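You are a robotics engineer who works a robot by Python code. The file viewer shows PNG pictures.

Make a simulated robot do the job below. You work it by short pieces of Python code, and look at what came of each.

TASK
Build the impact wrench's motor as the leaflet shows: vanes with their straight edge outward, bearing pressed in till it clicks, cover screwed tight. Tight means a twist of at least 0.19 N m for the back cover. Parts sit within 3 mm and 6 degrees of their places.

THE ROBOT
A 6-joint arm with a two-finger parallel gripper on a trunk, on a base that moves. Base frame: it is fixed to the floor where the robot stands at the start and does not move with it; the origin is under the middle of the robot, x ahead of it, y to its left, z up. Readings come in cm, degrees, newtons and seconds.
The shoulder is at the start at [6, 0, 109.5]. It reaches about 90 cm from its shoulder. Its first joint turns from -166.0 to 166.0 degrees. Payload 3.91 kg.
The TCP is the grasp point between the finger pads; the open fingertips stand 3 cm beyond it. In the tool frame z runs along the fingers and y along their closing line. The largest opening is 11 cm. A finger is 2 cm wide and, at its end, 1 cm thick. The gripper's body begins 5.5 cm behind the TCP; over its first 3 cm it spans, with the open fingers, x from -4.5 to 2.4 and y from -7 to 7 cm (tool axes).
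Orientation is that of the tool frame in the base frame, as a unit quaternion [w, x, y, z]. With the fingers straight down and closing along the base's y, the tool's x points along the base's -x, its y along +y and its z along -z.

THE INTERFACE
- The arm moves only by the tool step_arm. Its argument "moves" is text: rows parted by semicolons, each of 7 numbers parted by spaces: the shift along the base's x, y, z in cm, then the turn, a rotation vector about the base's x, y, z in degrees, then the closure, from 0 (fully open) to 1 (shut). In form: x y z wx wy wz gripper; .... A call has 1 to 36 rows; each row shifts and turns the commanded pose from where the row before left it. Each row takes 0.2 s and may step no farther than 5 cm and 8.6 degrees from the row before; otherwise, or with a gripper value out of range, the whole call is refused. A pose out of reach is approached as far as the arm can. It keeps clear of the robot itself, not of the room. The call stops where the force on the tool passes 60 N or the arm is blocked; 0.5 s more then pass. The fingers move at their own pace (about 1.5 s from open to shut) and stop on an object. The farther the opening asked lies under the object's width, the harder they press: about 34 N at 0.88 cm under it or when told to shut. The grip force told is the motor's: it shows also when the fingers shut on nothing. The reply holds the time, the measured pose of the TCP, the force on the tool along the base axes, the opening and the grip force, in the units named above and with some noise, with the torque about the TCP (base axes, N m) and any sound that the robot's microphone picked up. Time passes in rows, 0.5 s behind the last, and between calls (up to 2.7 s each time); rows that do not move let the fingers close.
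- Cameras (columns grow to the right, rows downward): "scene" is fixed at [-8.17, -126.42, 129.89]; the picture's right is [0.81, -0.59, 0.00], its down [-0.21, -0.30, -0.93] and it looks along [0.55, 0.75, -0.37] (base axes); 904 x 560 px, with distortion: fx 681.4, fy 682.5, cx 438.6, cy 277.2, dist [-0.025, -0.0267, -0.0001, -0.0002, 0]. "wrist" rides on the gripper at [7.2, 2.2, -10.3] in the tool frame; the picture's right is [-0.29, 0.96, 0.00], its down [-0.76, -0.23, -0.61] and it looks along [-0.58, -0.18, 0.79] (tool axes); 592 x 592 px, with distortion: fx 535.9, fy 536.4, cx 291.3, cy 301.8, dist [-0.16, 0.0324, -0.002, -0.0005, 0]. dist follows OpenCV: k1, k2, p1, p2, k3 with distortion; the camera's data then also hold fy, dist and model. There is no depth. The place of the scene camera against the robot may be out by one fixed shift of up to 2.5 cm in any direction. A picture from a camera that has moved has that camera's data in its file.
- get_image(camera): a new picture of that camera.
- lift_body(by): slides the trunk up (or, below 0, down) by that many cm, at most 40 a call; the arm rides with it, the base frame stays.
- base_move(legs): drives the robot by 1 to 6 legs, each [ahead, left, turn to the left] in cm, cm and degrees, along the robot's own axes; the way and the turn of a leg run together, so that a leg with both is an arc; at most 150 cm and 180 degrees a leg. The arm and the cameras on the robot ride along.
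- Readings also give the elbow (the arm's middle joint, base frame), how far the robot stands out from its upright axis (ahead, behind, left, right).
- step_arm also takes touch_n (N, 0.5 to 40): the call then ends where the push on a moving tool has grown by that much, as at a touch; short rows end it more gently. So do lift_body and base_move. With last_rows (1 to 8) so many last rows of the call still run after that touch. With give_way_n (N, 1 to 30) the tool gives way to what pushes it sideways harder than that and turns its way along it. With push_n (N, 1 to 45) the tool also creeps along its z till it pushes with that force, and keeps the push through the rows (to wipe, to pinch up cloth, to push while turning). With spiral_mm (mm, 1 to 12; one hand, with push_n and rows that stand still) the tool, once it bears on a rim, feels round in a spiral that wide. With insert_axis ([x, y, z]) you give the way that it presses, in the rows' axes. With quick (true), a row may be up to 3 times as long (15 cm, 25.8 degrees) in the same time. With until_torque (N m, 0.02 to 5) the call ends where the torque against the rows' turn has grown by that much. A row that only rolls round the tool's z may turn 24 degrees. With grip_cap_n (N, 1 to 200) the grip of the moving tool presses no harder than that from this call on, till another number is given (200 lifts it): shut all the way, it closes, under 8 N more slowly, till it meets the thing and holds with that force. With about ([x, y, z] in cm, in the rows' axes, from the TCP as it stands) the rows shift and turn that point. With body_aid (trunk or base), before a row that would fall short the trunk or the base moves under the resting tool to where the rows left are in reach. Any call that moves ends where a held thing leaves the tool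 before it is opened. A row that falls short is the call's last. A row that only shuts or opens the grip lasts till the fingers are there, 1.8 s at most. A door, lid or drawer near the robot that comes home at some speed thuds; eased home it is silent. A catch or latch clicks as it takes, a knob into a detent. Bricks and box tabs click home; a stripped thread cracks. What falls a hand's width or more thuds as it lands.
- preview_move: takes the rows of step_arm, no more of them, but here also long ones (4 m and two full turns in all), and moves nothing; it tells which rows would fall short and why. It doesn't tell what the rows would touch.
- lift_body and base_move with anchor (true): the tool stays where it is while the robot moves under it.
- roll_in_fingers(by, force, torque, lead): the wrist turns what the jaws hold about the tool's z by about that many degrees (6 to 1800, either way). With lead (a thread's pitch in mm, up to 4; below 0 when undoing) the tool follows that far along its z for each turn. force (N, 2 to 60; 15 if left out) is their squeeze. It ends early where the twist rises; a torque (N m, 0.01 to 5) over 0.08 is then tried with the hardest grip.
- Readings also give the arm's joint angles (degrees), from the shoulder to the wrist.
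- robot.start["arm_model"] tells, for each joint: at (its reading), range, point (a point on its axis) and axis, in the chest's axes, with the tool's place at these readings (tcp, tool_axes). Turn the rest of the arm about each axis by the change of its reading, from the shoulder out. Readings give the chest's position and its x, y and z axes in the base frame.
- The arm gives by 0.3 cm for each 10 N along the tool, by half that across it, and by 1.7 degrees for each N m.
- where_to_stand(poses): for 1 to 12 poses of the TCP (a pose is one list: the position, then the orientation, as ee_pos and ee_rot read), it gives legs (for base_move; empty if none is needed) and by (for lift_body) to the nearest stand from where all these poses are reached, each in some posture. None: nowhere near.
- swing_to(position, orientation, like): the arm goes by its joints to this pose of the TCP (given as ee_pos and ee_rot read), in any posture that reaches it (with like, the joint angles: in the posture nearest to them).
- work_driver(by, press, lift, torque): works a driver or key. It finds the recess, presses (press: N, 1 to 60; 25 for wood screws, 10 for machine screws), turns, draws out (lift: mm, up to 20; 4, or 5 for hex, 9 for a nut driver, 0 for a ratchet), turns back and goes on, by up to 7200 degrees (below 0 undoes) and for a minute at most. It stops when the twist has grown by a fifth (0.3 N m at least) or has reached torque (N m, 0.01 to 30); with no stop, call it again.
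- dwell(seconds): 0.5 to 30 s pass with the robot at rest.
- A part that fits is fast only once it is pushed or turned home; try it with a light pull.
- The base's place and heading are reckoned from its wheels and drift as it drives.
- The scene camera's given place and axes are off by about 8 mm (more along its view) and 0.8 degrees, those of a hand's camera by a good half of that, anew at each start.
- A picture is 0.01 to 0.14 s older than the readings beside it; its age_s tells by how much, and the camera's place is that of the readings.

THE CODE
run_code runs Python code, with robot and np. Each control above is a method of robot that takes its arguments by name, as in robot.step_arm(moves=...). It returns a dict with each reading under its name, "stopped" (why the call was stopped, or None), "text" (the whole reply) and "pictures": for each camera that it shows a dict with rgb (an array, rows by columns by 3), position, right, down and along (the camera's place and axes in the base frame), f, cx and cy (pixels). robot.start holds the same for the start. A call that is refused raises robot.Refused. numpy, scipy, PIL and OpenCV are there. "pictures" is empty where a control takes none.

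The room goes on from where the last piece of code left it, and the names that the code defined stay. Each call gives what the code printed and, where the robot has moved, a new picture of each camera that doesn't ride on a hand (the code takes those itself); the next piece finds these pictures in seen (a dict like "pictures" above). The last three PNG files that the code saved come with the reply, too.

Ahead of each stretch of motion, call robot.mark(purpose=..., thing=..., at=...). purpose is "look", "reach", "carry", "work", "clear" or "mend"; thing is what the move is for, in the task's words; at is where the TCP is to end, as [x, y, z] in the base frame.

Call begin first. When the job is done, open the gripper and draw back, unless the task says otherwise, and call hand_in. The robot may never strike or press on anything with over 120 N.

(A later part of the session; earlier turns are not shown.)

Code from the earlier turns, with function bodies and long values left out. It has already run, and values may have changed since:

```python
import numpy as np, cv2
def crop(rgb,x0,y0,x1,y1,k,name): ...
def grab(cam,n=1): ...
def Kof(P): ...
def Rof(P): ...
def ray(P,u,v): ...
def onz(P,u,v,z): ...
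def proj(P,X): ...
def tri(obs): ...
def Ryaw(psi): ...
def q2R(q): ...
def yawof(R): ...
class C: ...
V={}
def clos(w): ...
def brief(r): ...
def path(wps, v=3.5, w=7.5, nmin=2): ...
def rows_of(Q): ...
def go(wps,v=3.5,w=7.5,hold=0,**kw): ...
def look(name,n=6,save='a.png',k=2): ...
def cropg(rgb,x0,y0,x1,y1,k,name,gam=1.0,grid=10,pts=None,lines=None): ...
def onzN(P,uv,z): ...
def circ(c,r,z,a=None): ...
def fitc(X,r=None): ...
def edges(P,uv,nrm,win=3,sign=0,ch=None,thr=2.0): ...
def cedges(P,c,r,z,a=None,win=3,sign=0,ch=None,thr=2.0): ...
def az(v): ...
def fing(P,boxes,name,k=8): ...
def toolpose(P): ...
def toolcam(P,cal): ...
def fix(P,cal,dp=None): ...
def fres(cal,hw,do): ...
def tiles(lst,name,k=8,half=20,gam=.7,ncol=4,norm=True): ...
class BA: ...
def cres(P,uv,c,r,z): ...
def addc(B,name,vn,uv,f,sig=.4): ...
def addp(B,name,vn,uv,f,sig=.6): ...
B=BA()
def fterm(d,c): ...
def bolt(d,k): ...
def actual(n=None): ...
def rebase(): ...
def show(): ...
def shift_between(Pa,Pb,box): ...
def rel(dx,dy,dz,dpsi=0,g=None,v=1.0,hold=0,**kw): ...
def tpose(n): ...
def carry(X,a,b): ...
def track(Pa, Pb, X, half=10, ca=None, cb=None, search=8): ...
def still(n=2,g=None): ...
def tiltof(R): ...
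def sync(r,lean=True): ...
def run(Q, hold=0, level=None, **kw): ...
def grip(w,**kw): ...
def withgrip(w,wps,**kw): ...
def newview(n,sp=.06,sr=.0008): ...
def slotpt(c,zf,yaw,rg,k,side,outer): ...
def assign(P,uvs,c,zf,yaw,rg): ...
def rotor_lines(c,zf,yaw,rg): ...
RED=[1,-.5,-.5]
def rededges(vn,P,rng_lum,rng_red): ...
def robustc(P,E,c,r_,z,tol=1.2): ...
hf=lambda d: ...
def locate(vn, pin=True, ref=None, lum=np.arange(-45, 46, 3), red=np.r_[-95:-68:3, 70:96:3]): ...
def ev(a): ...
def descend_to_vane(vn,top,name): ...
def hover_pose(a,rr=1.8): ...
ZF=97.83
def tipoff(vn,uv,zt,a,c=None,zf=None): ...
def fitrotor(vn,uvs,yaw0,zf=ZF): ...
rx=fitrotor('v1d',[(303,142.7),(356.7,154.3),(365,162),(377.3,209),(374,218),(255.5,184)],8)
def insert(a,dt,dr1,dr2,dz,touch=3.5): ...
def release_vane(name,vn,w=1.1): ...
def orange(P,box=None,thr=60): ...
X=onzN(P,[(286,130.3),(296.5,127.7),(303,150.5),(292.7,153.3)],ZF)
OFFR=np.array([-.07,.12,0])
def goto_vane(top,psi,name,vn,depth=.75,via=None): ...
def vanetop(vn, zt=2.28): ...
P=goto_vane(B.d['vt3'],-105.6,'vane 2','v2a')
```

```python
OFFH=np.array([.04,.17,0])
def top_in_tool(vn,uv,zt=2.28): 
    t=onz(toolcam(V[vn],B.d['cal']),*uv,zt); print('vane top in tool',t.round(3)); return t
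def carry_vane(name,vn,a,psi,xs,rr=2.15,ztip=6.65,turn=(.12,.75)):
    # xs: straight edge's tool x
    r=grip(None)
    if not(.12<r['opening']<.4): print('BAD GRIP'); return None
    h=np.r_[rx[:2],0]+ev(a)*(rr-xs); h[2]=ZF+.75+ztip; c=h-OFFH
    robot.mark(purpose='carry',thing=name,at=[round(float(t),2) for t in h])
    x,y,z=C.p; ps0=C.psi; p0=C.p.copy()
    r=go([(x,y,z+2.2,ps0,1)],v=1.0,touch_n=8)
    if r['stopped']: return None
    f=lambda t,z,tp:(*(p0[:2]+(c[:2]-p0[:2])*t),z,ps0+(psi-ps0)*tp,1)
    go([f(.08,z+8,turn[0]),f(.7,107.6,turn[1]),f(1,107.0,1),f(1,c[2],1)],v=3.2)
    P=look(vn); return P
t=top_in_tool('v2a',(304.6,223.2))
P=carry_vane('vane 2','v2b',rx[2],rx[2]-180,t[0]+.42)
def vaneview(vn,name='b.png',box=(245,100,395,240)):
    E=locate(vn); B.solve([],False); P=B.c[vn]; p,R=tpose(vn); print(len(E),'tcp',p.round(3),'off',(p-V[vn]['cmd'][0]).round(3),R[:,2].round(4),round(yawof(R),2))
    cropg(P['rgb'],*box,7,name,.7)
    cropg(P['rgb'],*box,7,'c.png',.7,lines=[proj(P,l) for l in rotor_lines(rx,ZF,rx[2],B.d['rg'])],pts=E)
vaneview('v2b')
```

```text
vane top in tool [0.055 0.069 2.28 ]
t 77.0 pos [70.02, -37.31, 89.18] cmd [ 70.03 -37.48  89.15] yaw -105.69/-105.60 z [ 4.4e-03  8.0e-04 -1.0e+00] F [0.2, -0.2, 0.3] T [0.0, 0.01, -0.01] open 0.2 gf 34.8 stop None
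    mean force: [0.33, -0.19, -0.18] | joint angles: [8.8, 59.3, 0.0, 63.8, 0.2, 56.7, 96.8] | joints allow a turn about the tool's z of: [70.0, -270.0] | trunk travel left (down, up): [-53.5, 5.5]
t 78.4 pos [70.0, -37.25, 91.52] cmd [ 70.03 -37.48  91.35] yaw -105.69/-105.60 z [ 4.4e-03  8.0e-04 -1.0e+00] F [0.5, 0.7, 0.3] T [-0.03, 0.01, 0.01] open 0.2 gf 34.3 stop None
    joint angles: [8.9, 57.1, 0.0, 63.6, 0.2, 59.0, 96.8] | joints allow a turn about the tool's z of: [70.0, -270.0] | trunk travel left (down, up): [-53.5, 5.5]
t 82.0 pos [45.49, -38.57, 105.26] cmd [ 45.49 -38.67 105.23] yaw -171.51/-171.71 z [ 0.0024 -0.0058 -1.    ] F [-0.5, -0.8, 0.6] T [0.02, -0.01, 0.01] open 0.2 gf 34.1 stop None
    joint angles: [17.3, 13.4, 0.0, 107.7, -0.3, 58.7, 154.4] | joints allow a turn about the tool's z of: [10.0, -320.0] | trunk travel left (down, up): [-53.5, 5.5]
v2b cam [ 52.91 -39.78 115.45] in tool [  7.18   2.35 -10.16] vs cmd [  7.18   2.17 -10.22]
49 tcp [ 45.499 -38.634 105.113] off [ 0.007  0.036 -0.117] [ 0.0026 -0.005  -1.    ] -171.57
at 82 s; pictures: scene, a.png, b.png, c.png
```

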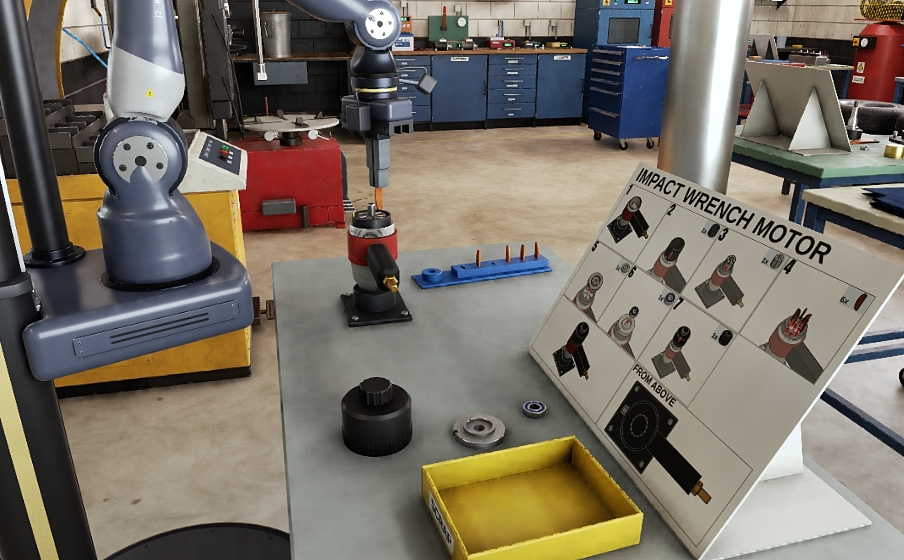

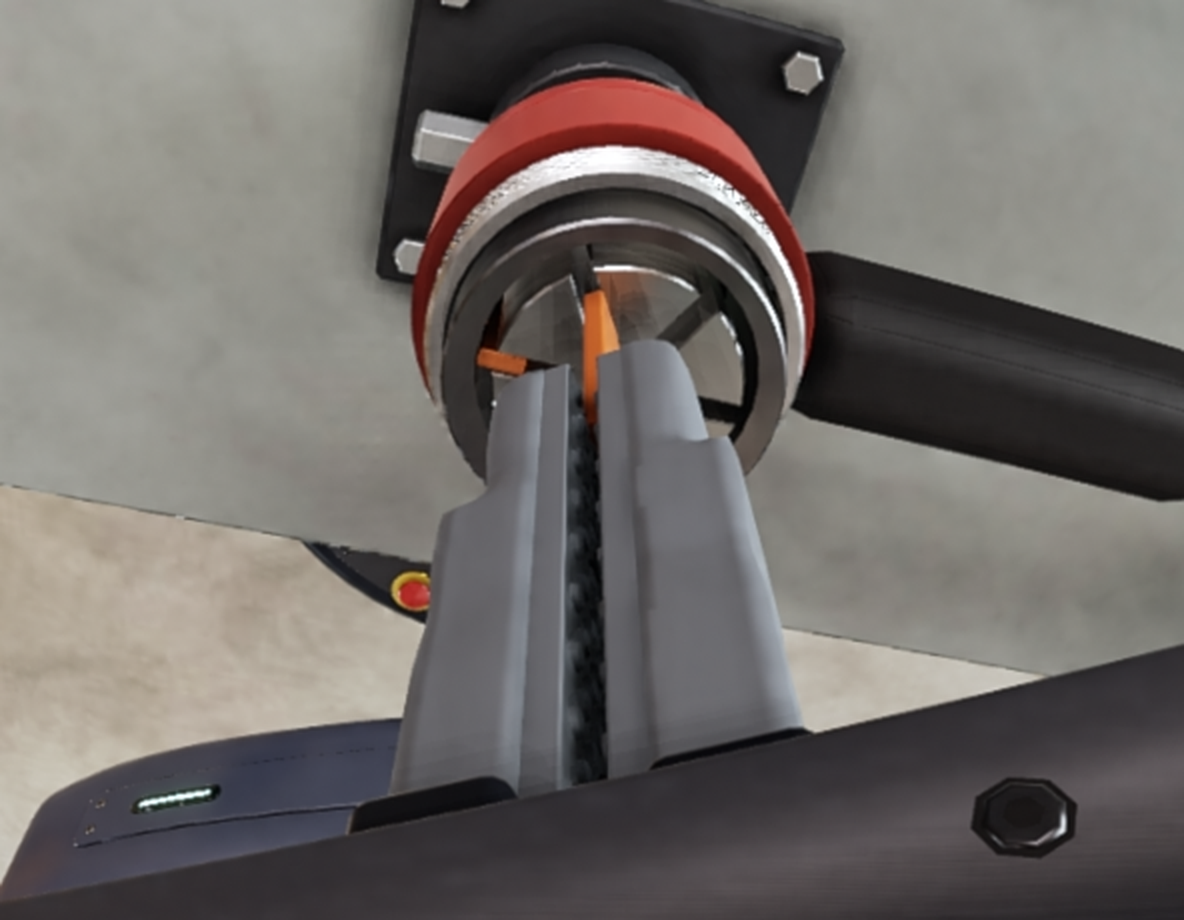

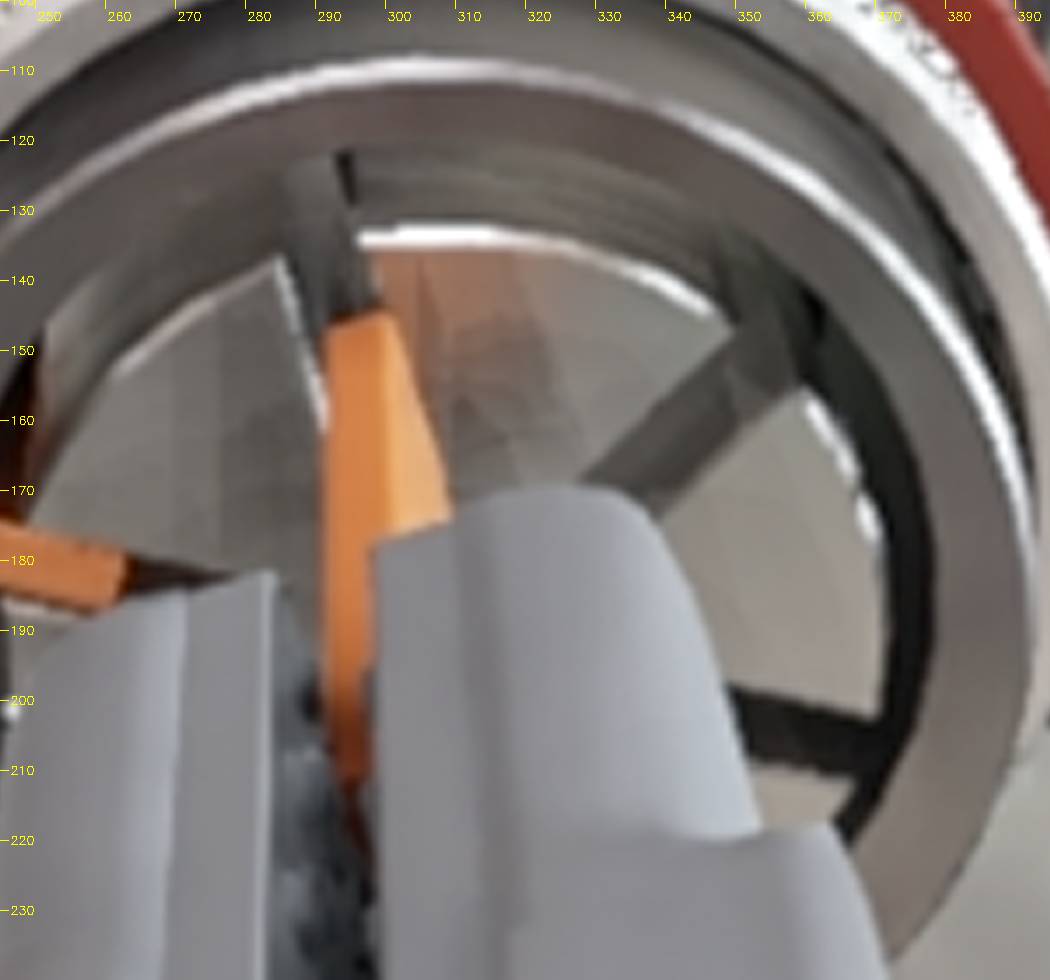

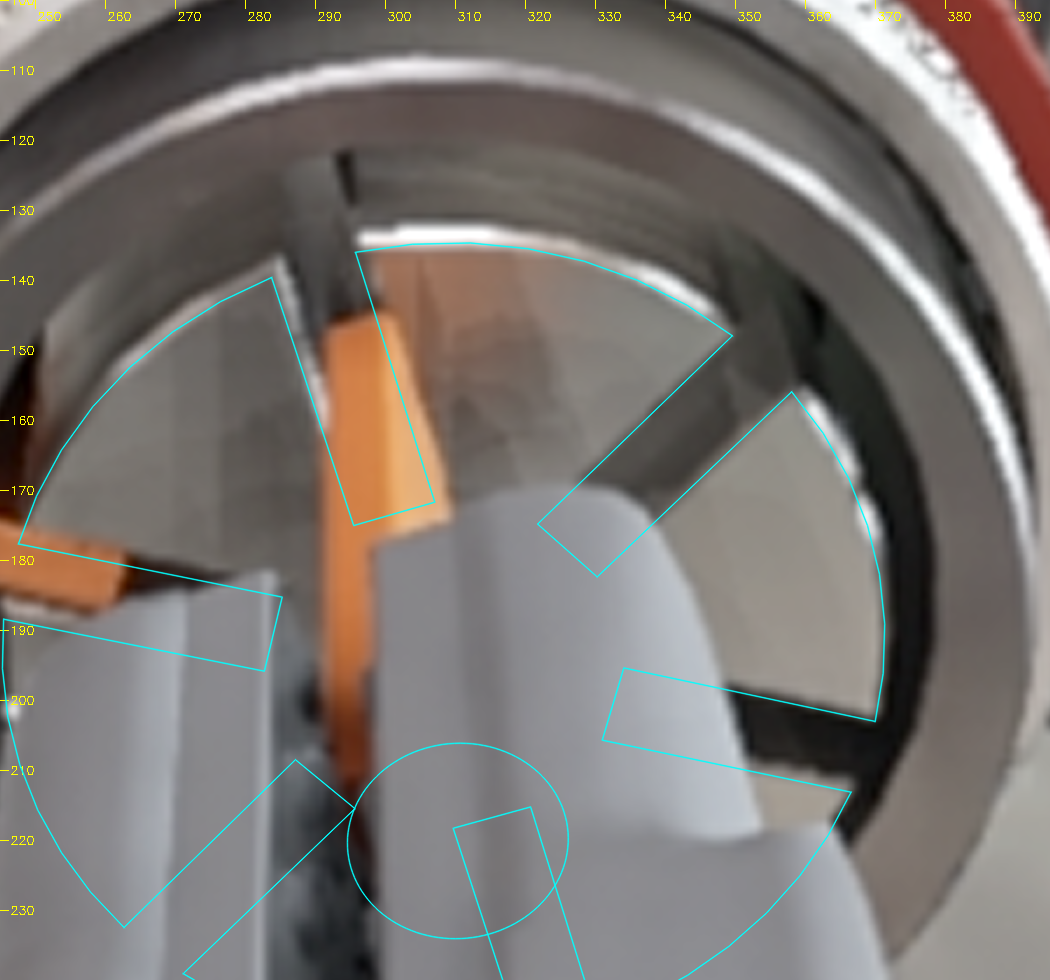

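```python
B.par('rs',[43.87,-38.73,97.8]); B.par('rsy',[8.3])
def addrot(vn,u,yk='rsy',sig=.8):
    d=B.x0; ks=assign(B.c[vn],u,d['rs'],d['rs'][2],d[yk][0],d['rg'])
    addp(B,'rs',vn,u,lambda d,ks=ks:[slotpt(d['rs'],d['rs'][2],d[yk][0],d['rg'],*k) for k in ks],sig)
addrot('v1d',[(303,142.7),(356.7,154.3),(365,162),(377.3,209),(374,218),(255.5,184)])
addrot('v1g',[(353,148),(250,177.5),(247,188),(288,185),(285,195.7),(271.7,239.7),(289,208.5),(298.5,174.3),(310,172),(321.3,249.3),(332,246.5),(324,175),(333,183.5)])
addrot('v2b',[(284.5,137),(296,134),(350.3,146.5),(359.3,155),(371,202.7),(367.3,211.5)])
addp(B,'bC','v2b',(401.5,37),lambda d:bolt(d,3),.8)
addp(B,'shaft','v1g',(312.8,221.5),lambda d:d['rs']+[0,0,d['rg'][3]],.8)
B.solve(['cal','hou','rs','rsy','rg','red','d_v2b'])
d=B.d; ZF=d['rs'][2]; rx=np.r_[d['rs'][:2],d['rsy']]
rx2=fitrotor('v2b',[(284.5,137),(296,134),(350.3,146.5),(359.3,155),(371,202.7),(367.3,211.5)],rx[2],ZF)
tipoff('v2b',[(291.3,147.3),(300.7,144.3)],6.65,rx2[2],rx2[:2])
P=B.c['v1g'];X=onzN(P,[(286,130.3),(296.5,127.7),(303,150.5),(292.7,153.3)],ZF); print([(round((x[:2]-rx[:2])@ev(68.3)[:2],2),round((x[:2]-rx[:2])@ev(158.3)[:2],2)) for x in X])
P=B.c['v2b'];X=onzN(P,[(263.5,179.5),(261,187.3)],ZF); print([(round((x[:2]-rx[:2])@ev(68.3)[:2],2),round((x[:2]-rx[:2])@ev(158.3)[:2],2)) for x in X])
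print('cyl bore',fitc(onzN(P,[(262,137),(290,121.5),(310,120.5),(340,128),(358,141),(373,162),(378.5,186),(372,213),(238,178)],ZF+.05)))
```

```text
rms: fingers 0.4, rkL@w1 0.5, rkL@h1 1.0, rkL@c1 1.0, rkR@w1 1.6, rkR@h1 0.2, rot@w1 0.3, rot@h1 1.0, pc@w1 0.1, pc@h1 0.1, cylo@c1 0.3, cyli@c1 0.3, cylo@h1 0.4, cyli@h1 0.2, cylb@h1 0.4, cylb@c1 0.5, cylib@c1 0.5, bA@h1 0.2, bB@h1 0.6, bC@c1 0.3, bB@h2 0.2, bC@c2 0.2, bC@c4 0.2, pin@h1 0.4, pin@h2 0.6, rkR@h2 0.4, rim@h1 0.1, rim@h2 0.2, ho@h2 0.2, hb@h2 0.5, hi@h2 0.3, hib@h2 0.2, len 0.3, pin@h3 0.7, bB@h3 0.6, rim@h3 0.3, pin@h4 0.7, bB@h4 0.7, rim@h4 0.9, rkL@r1 0.2, rot@r1 0.7, slots@r1 0.6, slots@h1 0.8, rbot@r1 0.6, vt1@r1 0.8, vt1@h1 0.2, vt2@r1 0.2, vt2@h1 0.3, vt3@r1 0.3, vt3@h1 0.6, slots@r2 0.7, rot@r2 0.5, rkL@r2 0.5, pin@h6 0.4, pin@h7 0.6, pin@h5 0.4, bB@h5 0.3, bB@h6 0.4, bB@h7 0.3, rkL@h7 0.5, rkR@h7 0.4, red@h1 0.2, red@h2 0.2, red@h3 0.2, red@h4 0.2, red@h5 0.2, red@h6 0.2, red@h7 0.2, hole@h1 0.6, hole@h6 0.3, hole@h7 0.8, red@h8 0.2, red@h9 0.2, hh@v1a 0.3, hh@h7 0.4, hh@h8 0.6, hh@h9 0.3, vt1@v1a 0.4, vt1@h7 0.1, vt2@v1a 0.1, vt2@h7 0.4, vt3@v1a 0.2, vt3@h7 0.2, bA@v1a 0.3, rkR@v1a 0.3, rkL@v1a 0.4, red@v1d 0.2, pin@v1d 0.6, bD@v1d 0.6, red@v1e 0.2, red@v1g 0.2, bD@v1g 0.2, red@v2b 0.2, rs@v1d 0.5, rs@v1g 0.5, rs@v2b 0.6, bC@v2b 0.6, shaft@v1g 0.5, pr_cal 0.8, pr_fg 0.9, pr_d_w1 0.4, pr_d_h1 0.3, pr_d_c1 0.9, pr_d_h2 1.2, pr_d_c2 0.2, pr_d_c4 0.2, pr_d_h3 0.3, pr_d_h4 0.6, pr_d_r1 0.3, pr_d_r2 0.6, pr_d_h6 0.5, pr_d_h7 0.6, pr_d_h5 0.8, pr_d_h8 0.9, pr_d_h9 0.3, pr_d_v1a 0.2, pr_d_v1d 0.7, pr_d_v1e 0.7, pr_d_v1g 0.5, pr_d_v2b 0.6
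cal [-0.8319 -0.5313  0.793  -0.0019  0.0024 -0.0086] +- [0.0246 0.0149 0.0311 0.0012 0.0009 0.0008]
hou [ 43.8653 -38.7437  96.4168   3.0329] +- [0.0194 0.0204 0.0492 0.0074]
rs [ 43.8647 -38.7564  97.7706] +- [0.0244 0.0246 0.0581]
rsy [7.8595] +- [0.2099]
rg [2.1896 0.8634 0.404  1.8025 4.6172] +- [0.008  0.0072 0.0085 0.0276 0.1102]
red [ 3.8906 95.1244] +- [0.0087 0.0464]
d_v2b [ 0.0088  0.0915  0.0043  0.0003 -0.0001 -0.0001] +- [0.0325 0.0251 0.0405 0.0008 0.0008 0.0008]
rotor [ 43.874 -38.757   7.909] rms 0.62
tip tool [0.437 0.011 6.65 ] world [ 45.935 -38.613  98.48 ] radial 2.061 tangential -0.141 yaw diff 0.52
[(np.float64(2.47), np.float64(0.11)), (np.float64(2.45), np.float64(-0.23)), (np.float64(1.65), np.float64(-0.21)), (np.float64(1.66), np.float64(0.14))]
[(np.float64(1.63), np.float64(-0.21)), (np.float64(1.66), np.float64(0.1))]
cyl bore (array([ 44.04160451, -38.73941818]), np.float64(2.428195350117092), np.float64(0.019751255237699716))
at 82 s; pictures: none, as the robot has not moved
```

```python
def nudge(a,dt,dr,dz,vn,dpsi=0):
    dl=ev(a)*dr+ev(a+90)*dt; rel(dl[0],dl[1],-dz,dpsi,v=.6); look(vn,save=None); vaneview(vn)
a=7.9; nudge(a,.15,.1,.35,'v2c',-.3)
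tipoff('v2c',[(291.3,147.3),(300.7,144.3)],6.65,rx2[2],rx2[:2])
```

```text
t 82.7 pos [45.69, -38.34, 104.84] cmd [ 45.57 -38.51 104.88] yaw -172.09/-172.01 z [ 4.e-04 -6.e-03 -1.e+00] F [-0.4, -0.3, -0.1] T [0.0, 0.02, -0.02] open 0.2 gf 34.1 stop None
    joint angles: [16.9, 13.7, 0.0, 107.9, -0.3, 58.1, 155.5] | joints allow a turn about the tool's z of: [10.0, -320.0] | trunk travel left (down, up): [-53.5, 5.5]
v2c cam [ 52.87 -39.44 115.2 ] in tool [  6.96   2.14 -10.35] vs cmd [  7.1    1.94 -10.32]
49 tcp [ 45.557 -38.402 104.833] off [-0.013  0.105 -0.047] [ 0.0017 -0.0065 -1.    ] -172.14
tip tool [0.441 0.012 6.65 ] world [ 46.007 -38.397  98.183] radial 2.162 tangential 0.063 yaw diff -0.05
at 83 s; pictures: scene, b.png, c.png
```

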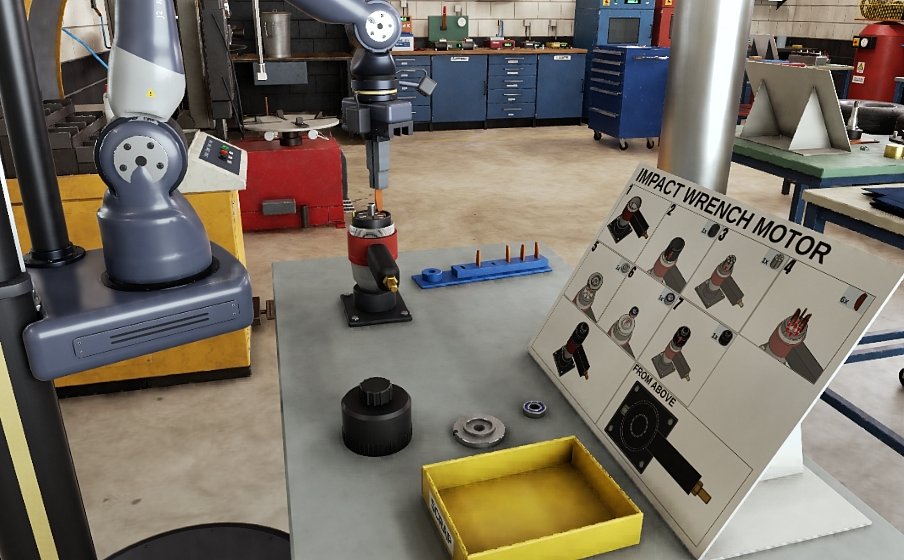

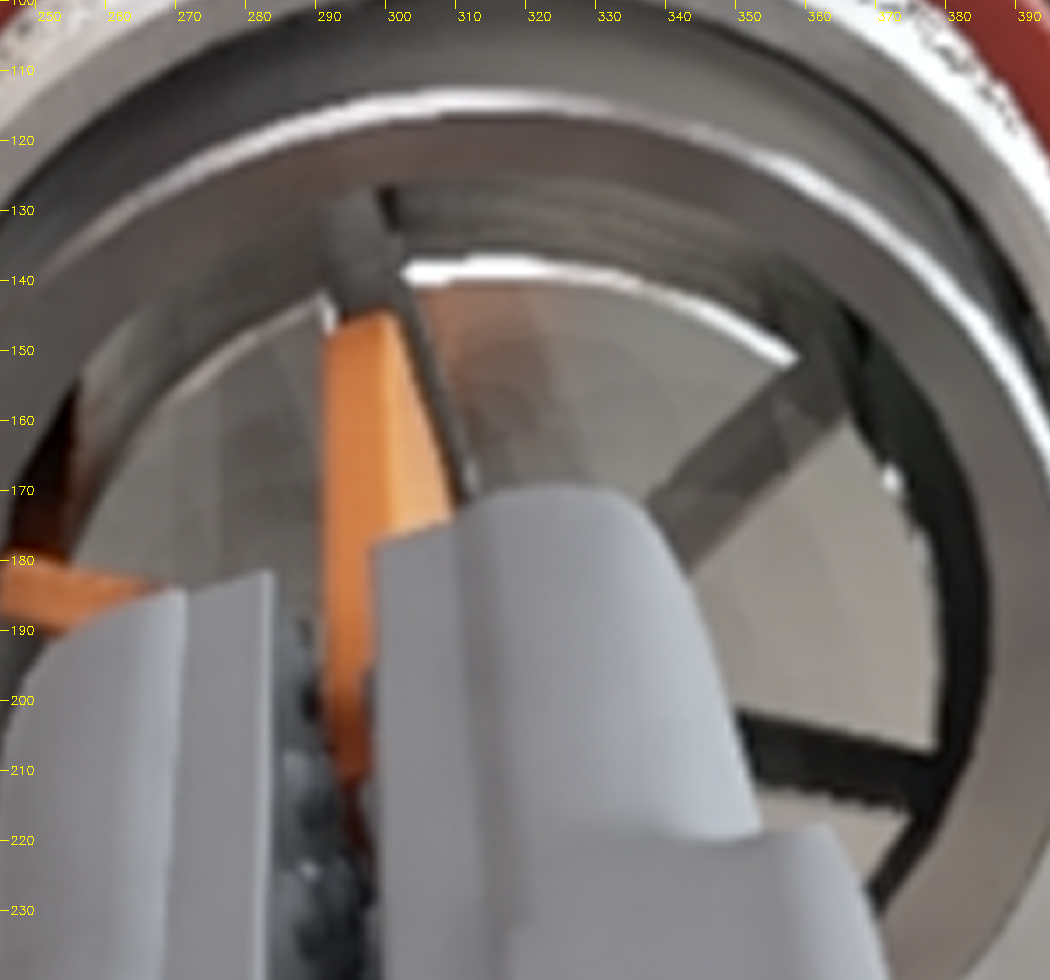

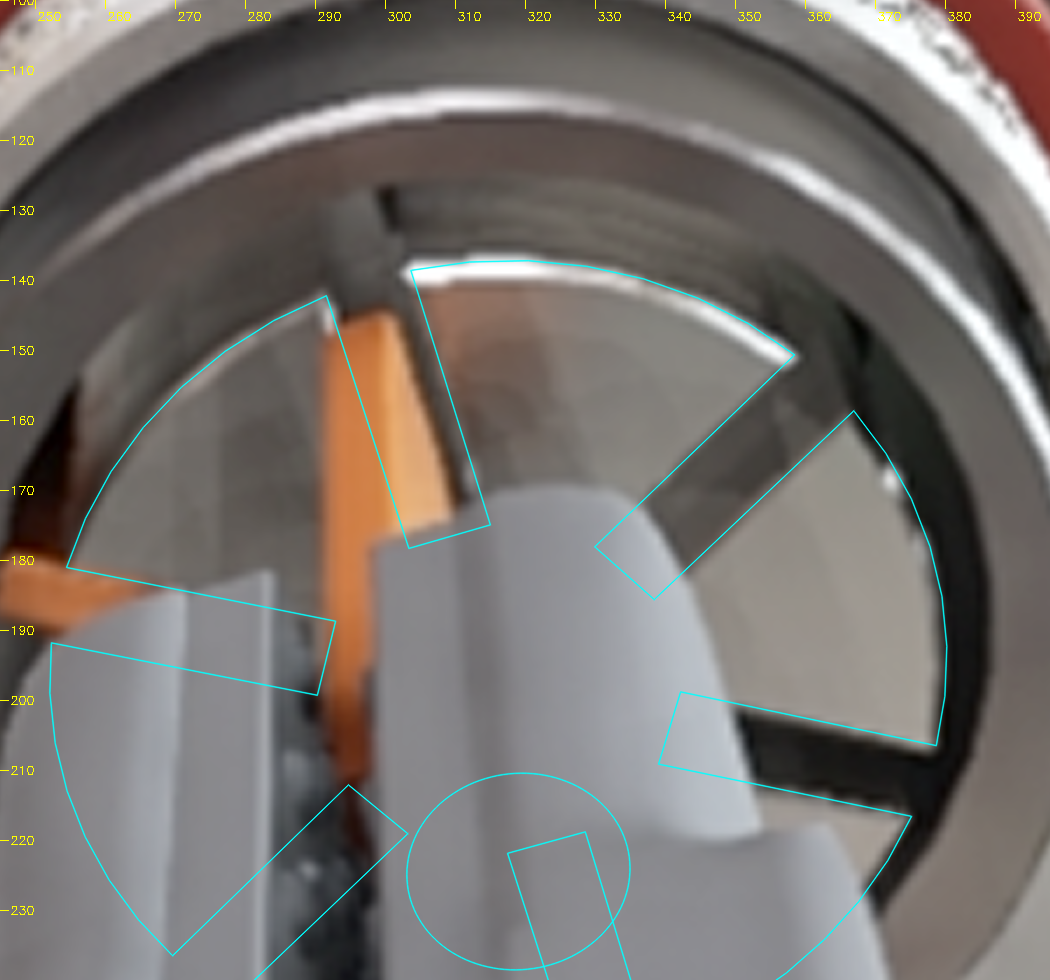

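```python
r=insert(7.9,-.05,.03,.07,3.75); P=look('v2d',save='b.png')
if not r['stopped']:
    E=locate('v2d'); B.solve([],False); tipoff('v2d',[(291.3,147.3),(300.7,144.3)],6.65,rx2[2],rx2[:2])
```

```text
t 86.3 pos [45.54, -38.43, 101.15] cmd [ 45.65 -38.55 101.13] yaw -172.09/-172.01 z [ 0.0023 -0.0039 -1.    ] F [0.5, -0.1, 0.1] T [0.02, 0.01, 0.0] open 0.2 gf 34.1 stop None
    joint angles: [17.1, 18.1, 0.0, 110.6, -0.3, 51.1, 155.3] | joints allow a turn about the tool's z of: [10.0, -320.0] | trunk travel left (down, up): [-53.5, 5.5]
v2d cam [ 52.86 -39.5  111.5 ] in tool [  7.12   2.11 -10.33] vs cmd [  7.01   1.95 -10.37]
tip tool [0.444 0.012 6.65 ] world [ 46.024 -38.432  94.495] radial 2.174 tangential 0.026 yaw diff 0.07
at 86 s; pictures: scene, b.png
```

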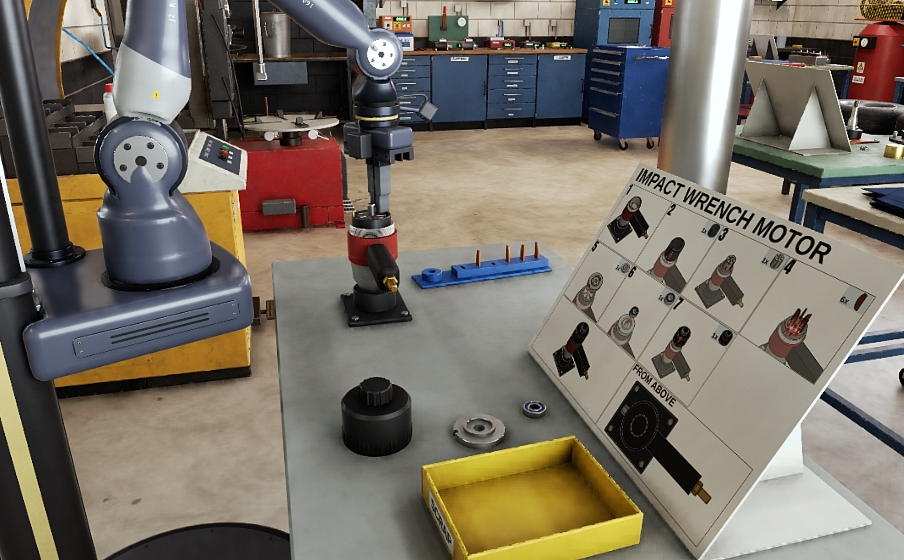

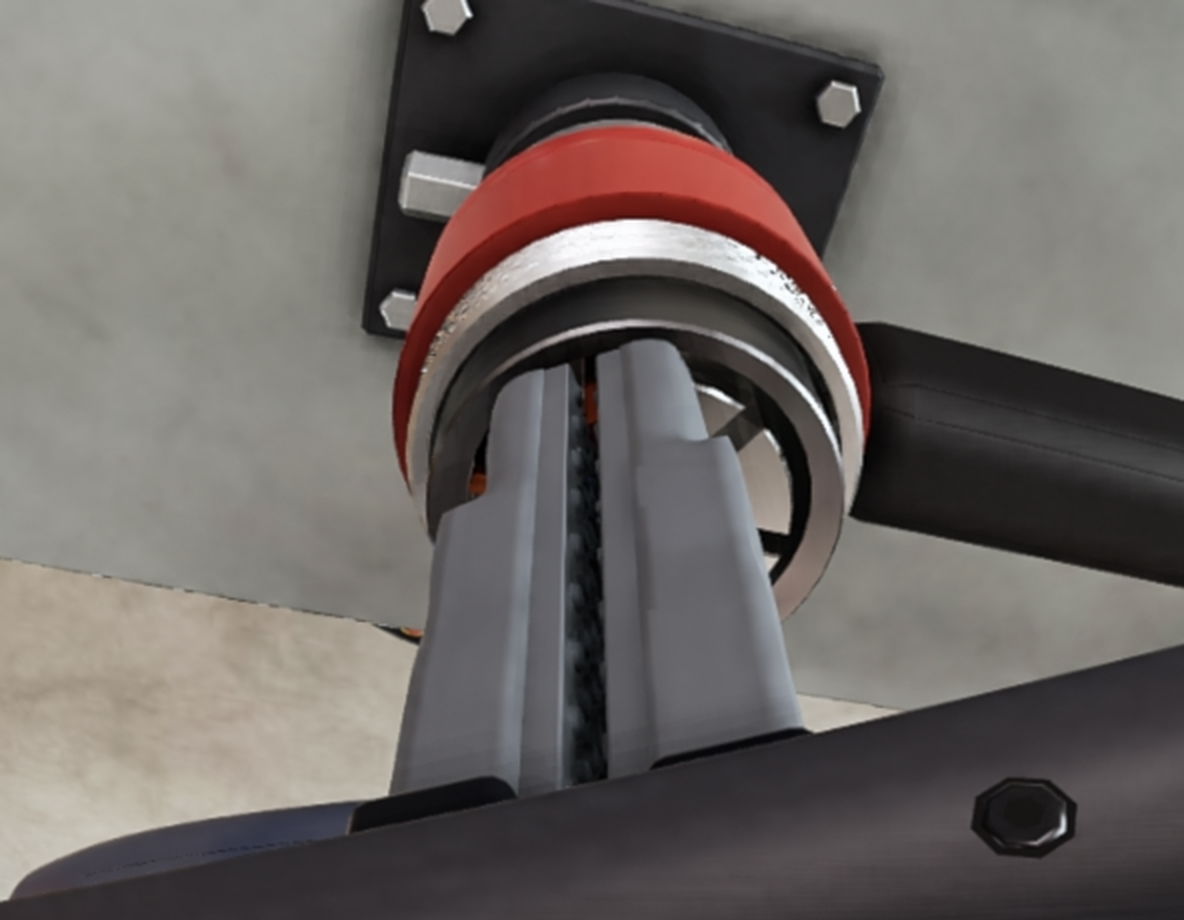

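```python
P=release_vane('vane 2','v2e'); vaneview('v2e',box=(225,100,385,260))
```

```text
t 87.8 pos [45.61, -38.33, 105.04] cmd [ 45.65 -38.55 105.  ] yaw -171.98/-172.01 z [ 0.0023 -0.0038 -1.    ] F [0.2, -0.1, 0.1] T [0.02, -0.03, 0.01] open 2.01 gf 0.1 stop None
    joint angles: [16.8, 13.5, 0.0, 107.8, -0.3, 58.4, 155.5] | joints allow a turn about the tool's z of: [10.0, -320.0] | trunk travel left (down, up): [-53.5, 5.5]
v2e cam [ 52.94 -39.37 115.52] in tool [  7.13   2.1  -10.46] vs cmd [  7.11   1.83 -10.52]
41 tcp [ 45.543 -38.359 105.154] off [-0.104  0.188  0.154] [ 0.0036 -0.0066 -1.    ] -172.05
at 88 s; pictures: scene, a.png, b.png, c.png
```

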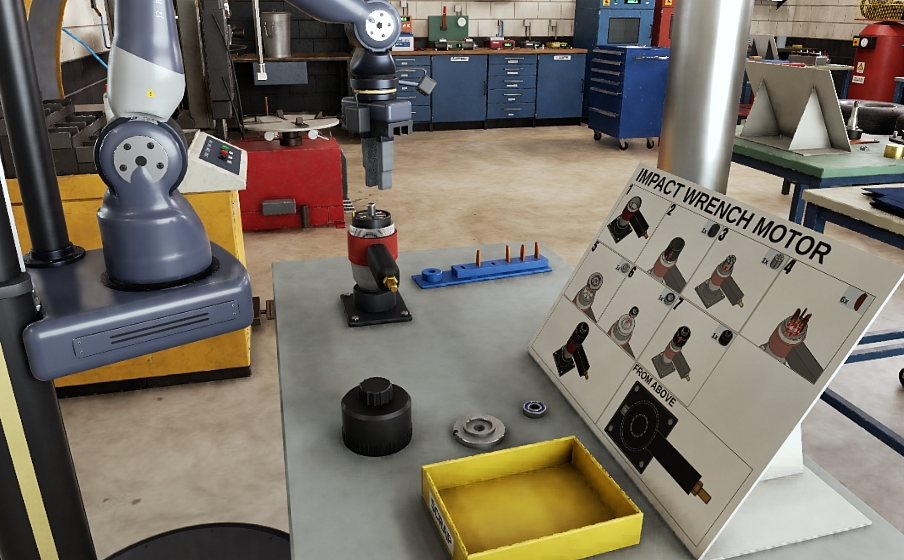

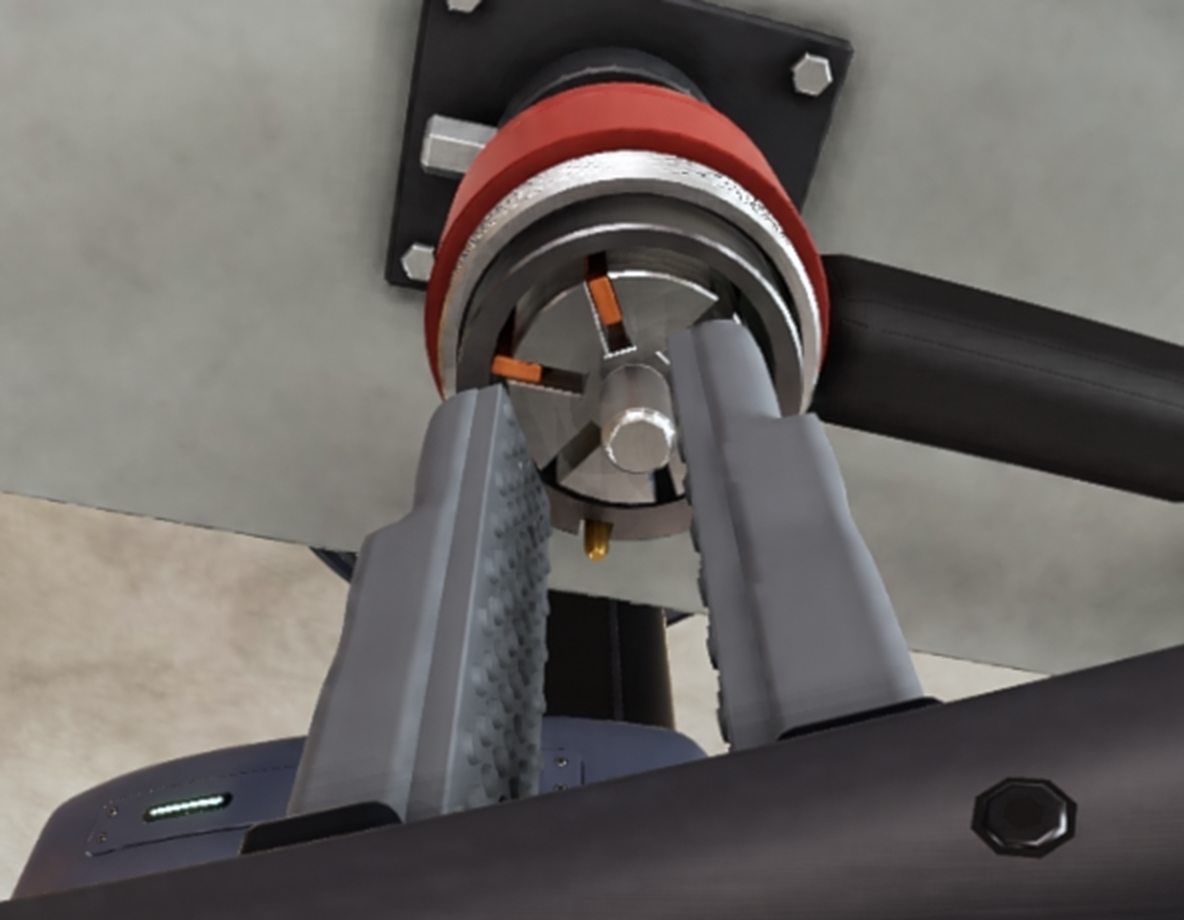

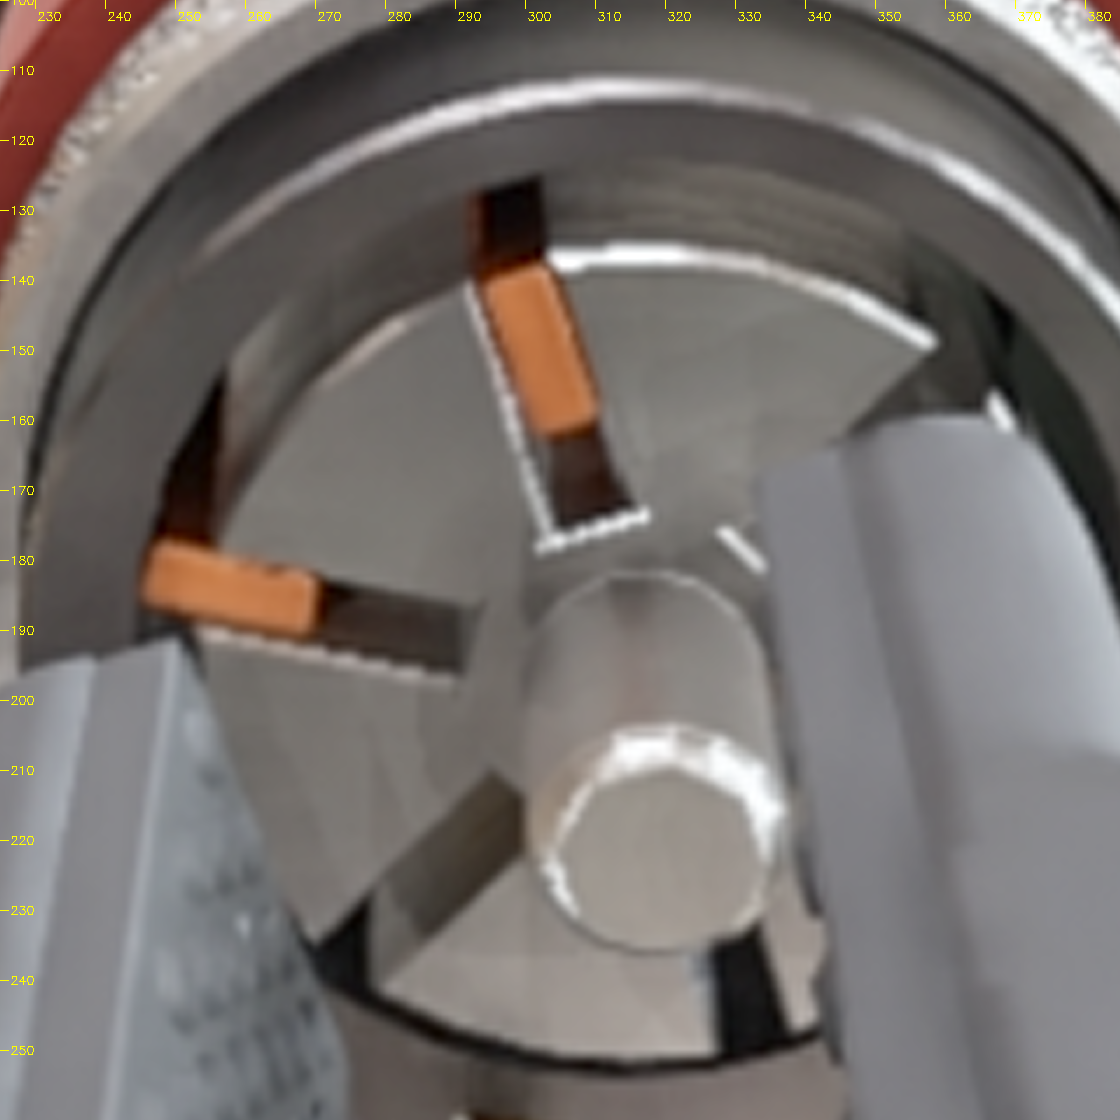

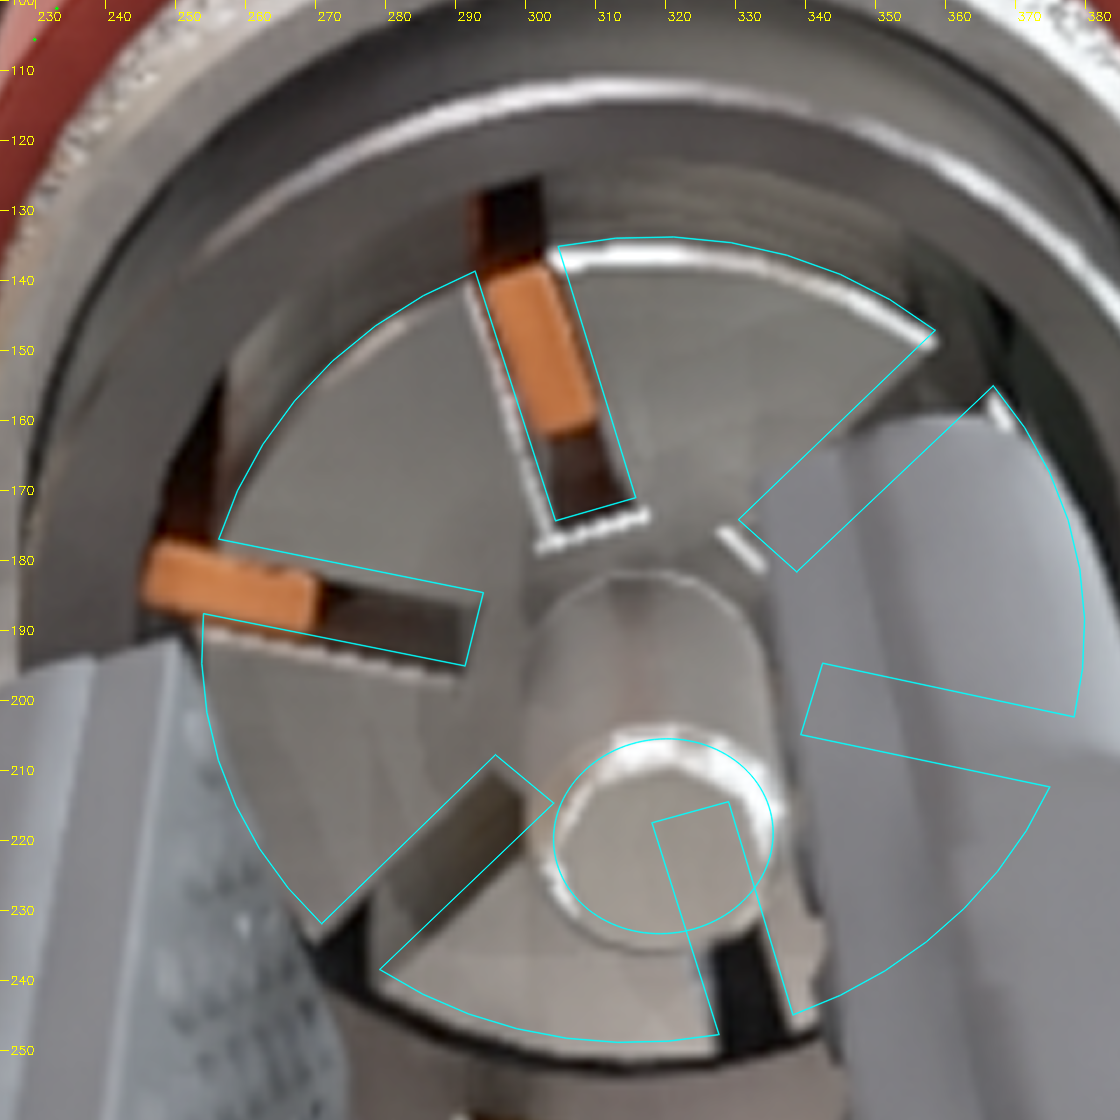

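```python
def locate(vn,lum=np.arange(-45,46,3),red=np.r_[-95:-68:3,70:96:3]):
    newview(vn); d=B.d; B.x0['d_'+vn]=np.zeros(6)
    P=fix(V[vn],d['cal']); c=d['hou'][:2].copy(); r_,z=d['red']
    for win in (8,5,3,2.5):
        ca=az(P['position'][:2]-c)
        E=np.r_[cedges(P,c,r_,z,a=ca+np.array(lum,float),win=win,sign=1,ch=[.2,.4,.4],thr=3),cedges(P,c,r_,z,a=ca+np.array(red,float),win=win,sign=-1,ch=RED,thr=5)]
        c=fitc(onzN(P,E,z),r_)[0]
    E=robustc(P,E,c,r_,z); addc(B,'red',vn,E,lambda d:(d['hou'][:2],d['red'][0],d['red'][1]),.5); return E
E=locate('v2e'); B.solve([],False); print(len(E),tpose('v2e')[0],[ (n,np.sqrt(np.mean(r**2)).round(2)) for n,r in B.res(np.concatenate(list(B.x0.values())),True) if 'v2e' in n])
cropg(V['v2e']['rgb'],200,40,430,260,4,'b.png',.7,pts=E)
# vanes 4 and 5 of the rack from the last rack view
newview('v2a'); addp(B,'vt3','v2a',(304.6,223.2),lambda d:d['vt3'],.5); B.solve([],False)
vt4=onz(B.c['v2a'],423,197,86.9); vt5=onz(B.c['v2a'],541.7,179,86.9); print(vt4,vt5,B.d['vt3']+3*ev(-15.5))
P=goto_vane((vt4+B.d['vt3']+3*ev(-15.5))/2,-105.6,'vane 3','v3a')
cropg(P['rgb'],260,150,340,260,9,'c.png',.8,5)
```

```text
41 [ 45.54353426 -38.35912029 105.15476585] [('red@v2e', np.float64(0.19)), ('pr_d_v2e', np.float64(0.68))]
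[ 72.76708039 -38.24782747  86.9       ] [ 75.53167649 -39.37834696  86.9       ] [ 72.83255226 -38.08927579  86.92326947]
t 91.2 pos [72.91, -37.93, 91.22] cmd [ 72.86 -38.34  91.  ] yaw -105.53/-105.60 z [ 0.0036  0.0052 -1.    ] F [-0.4, -0.5, -0.6] T [0.0, 0.01, -0.03] open 2.01 gf 0.0 stop None
    joint angles: [9.2, 61.5, 0.0, 55.3, 0.5, 63.0, 96.2] | joints allow a turn about the tool's z of: [70.0, -260.0] | trunk travel left (down, up): [-53.5, 5.5]
t 92.7 pos [72.89, -38.11, 89.16] cmd [ 72.86 -38.34  89.15] yaw -105.53/-105.60 z [ 0.0036  0.0052 -1.    ] F [0.5, -0.2, -0.6] T [-0.02, 0.0, 0.03] open 2.01 gf 0.1 stop None
    joint angles: [9.3, 63.3, 0.0, 55.2, 0.5, 61.3, 96.1] | joints allow a turn about the tool's z of: [70.0, -260.0] | trunk travel left (down, up): [-53.5, 5.5]
v3a cam [ 76.78 -31.89  99.54] in tool [  7.1    2.1  -10.33] vs cmd [  7.26   2.05 -10.39]
at 93 s; pictures: scene, b.png, a.png, c.png
```

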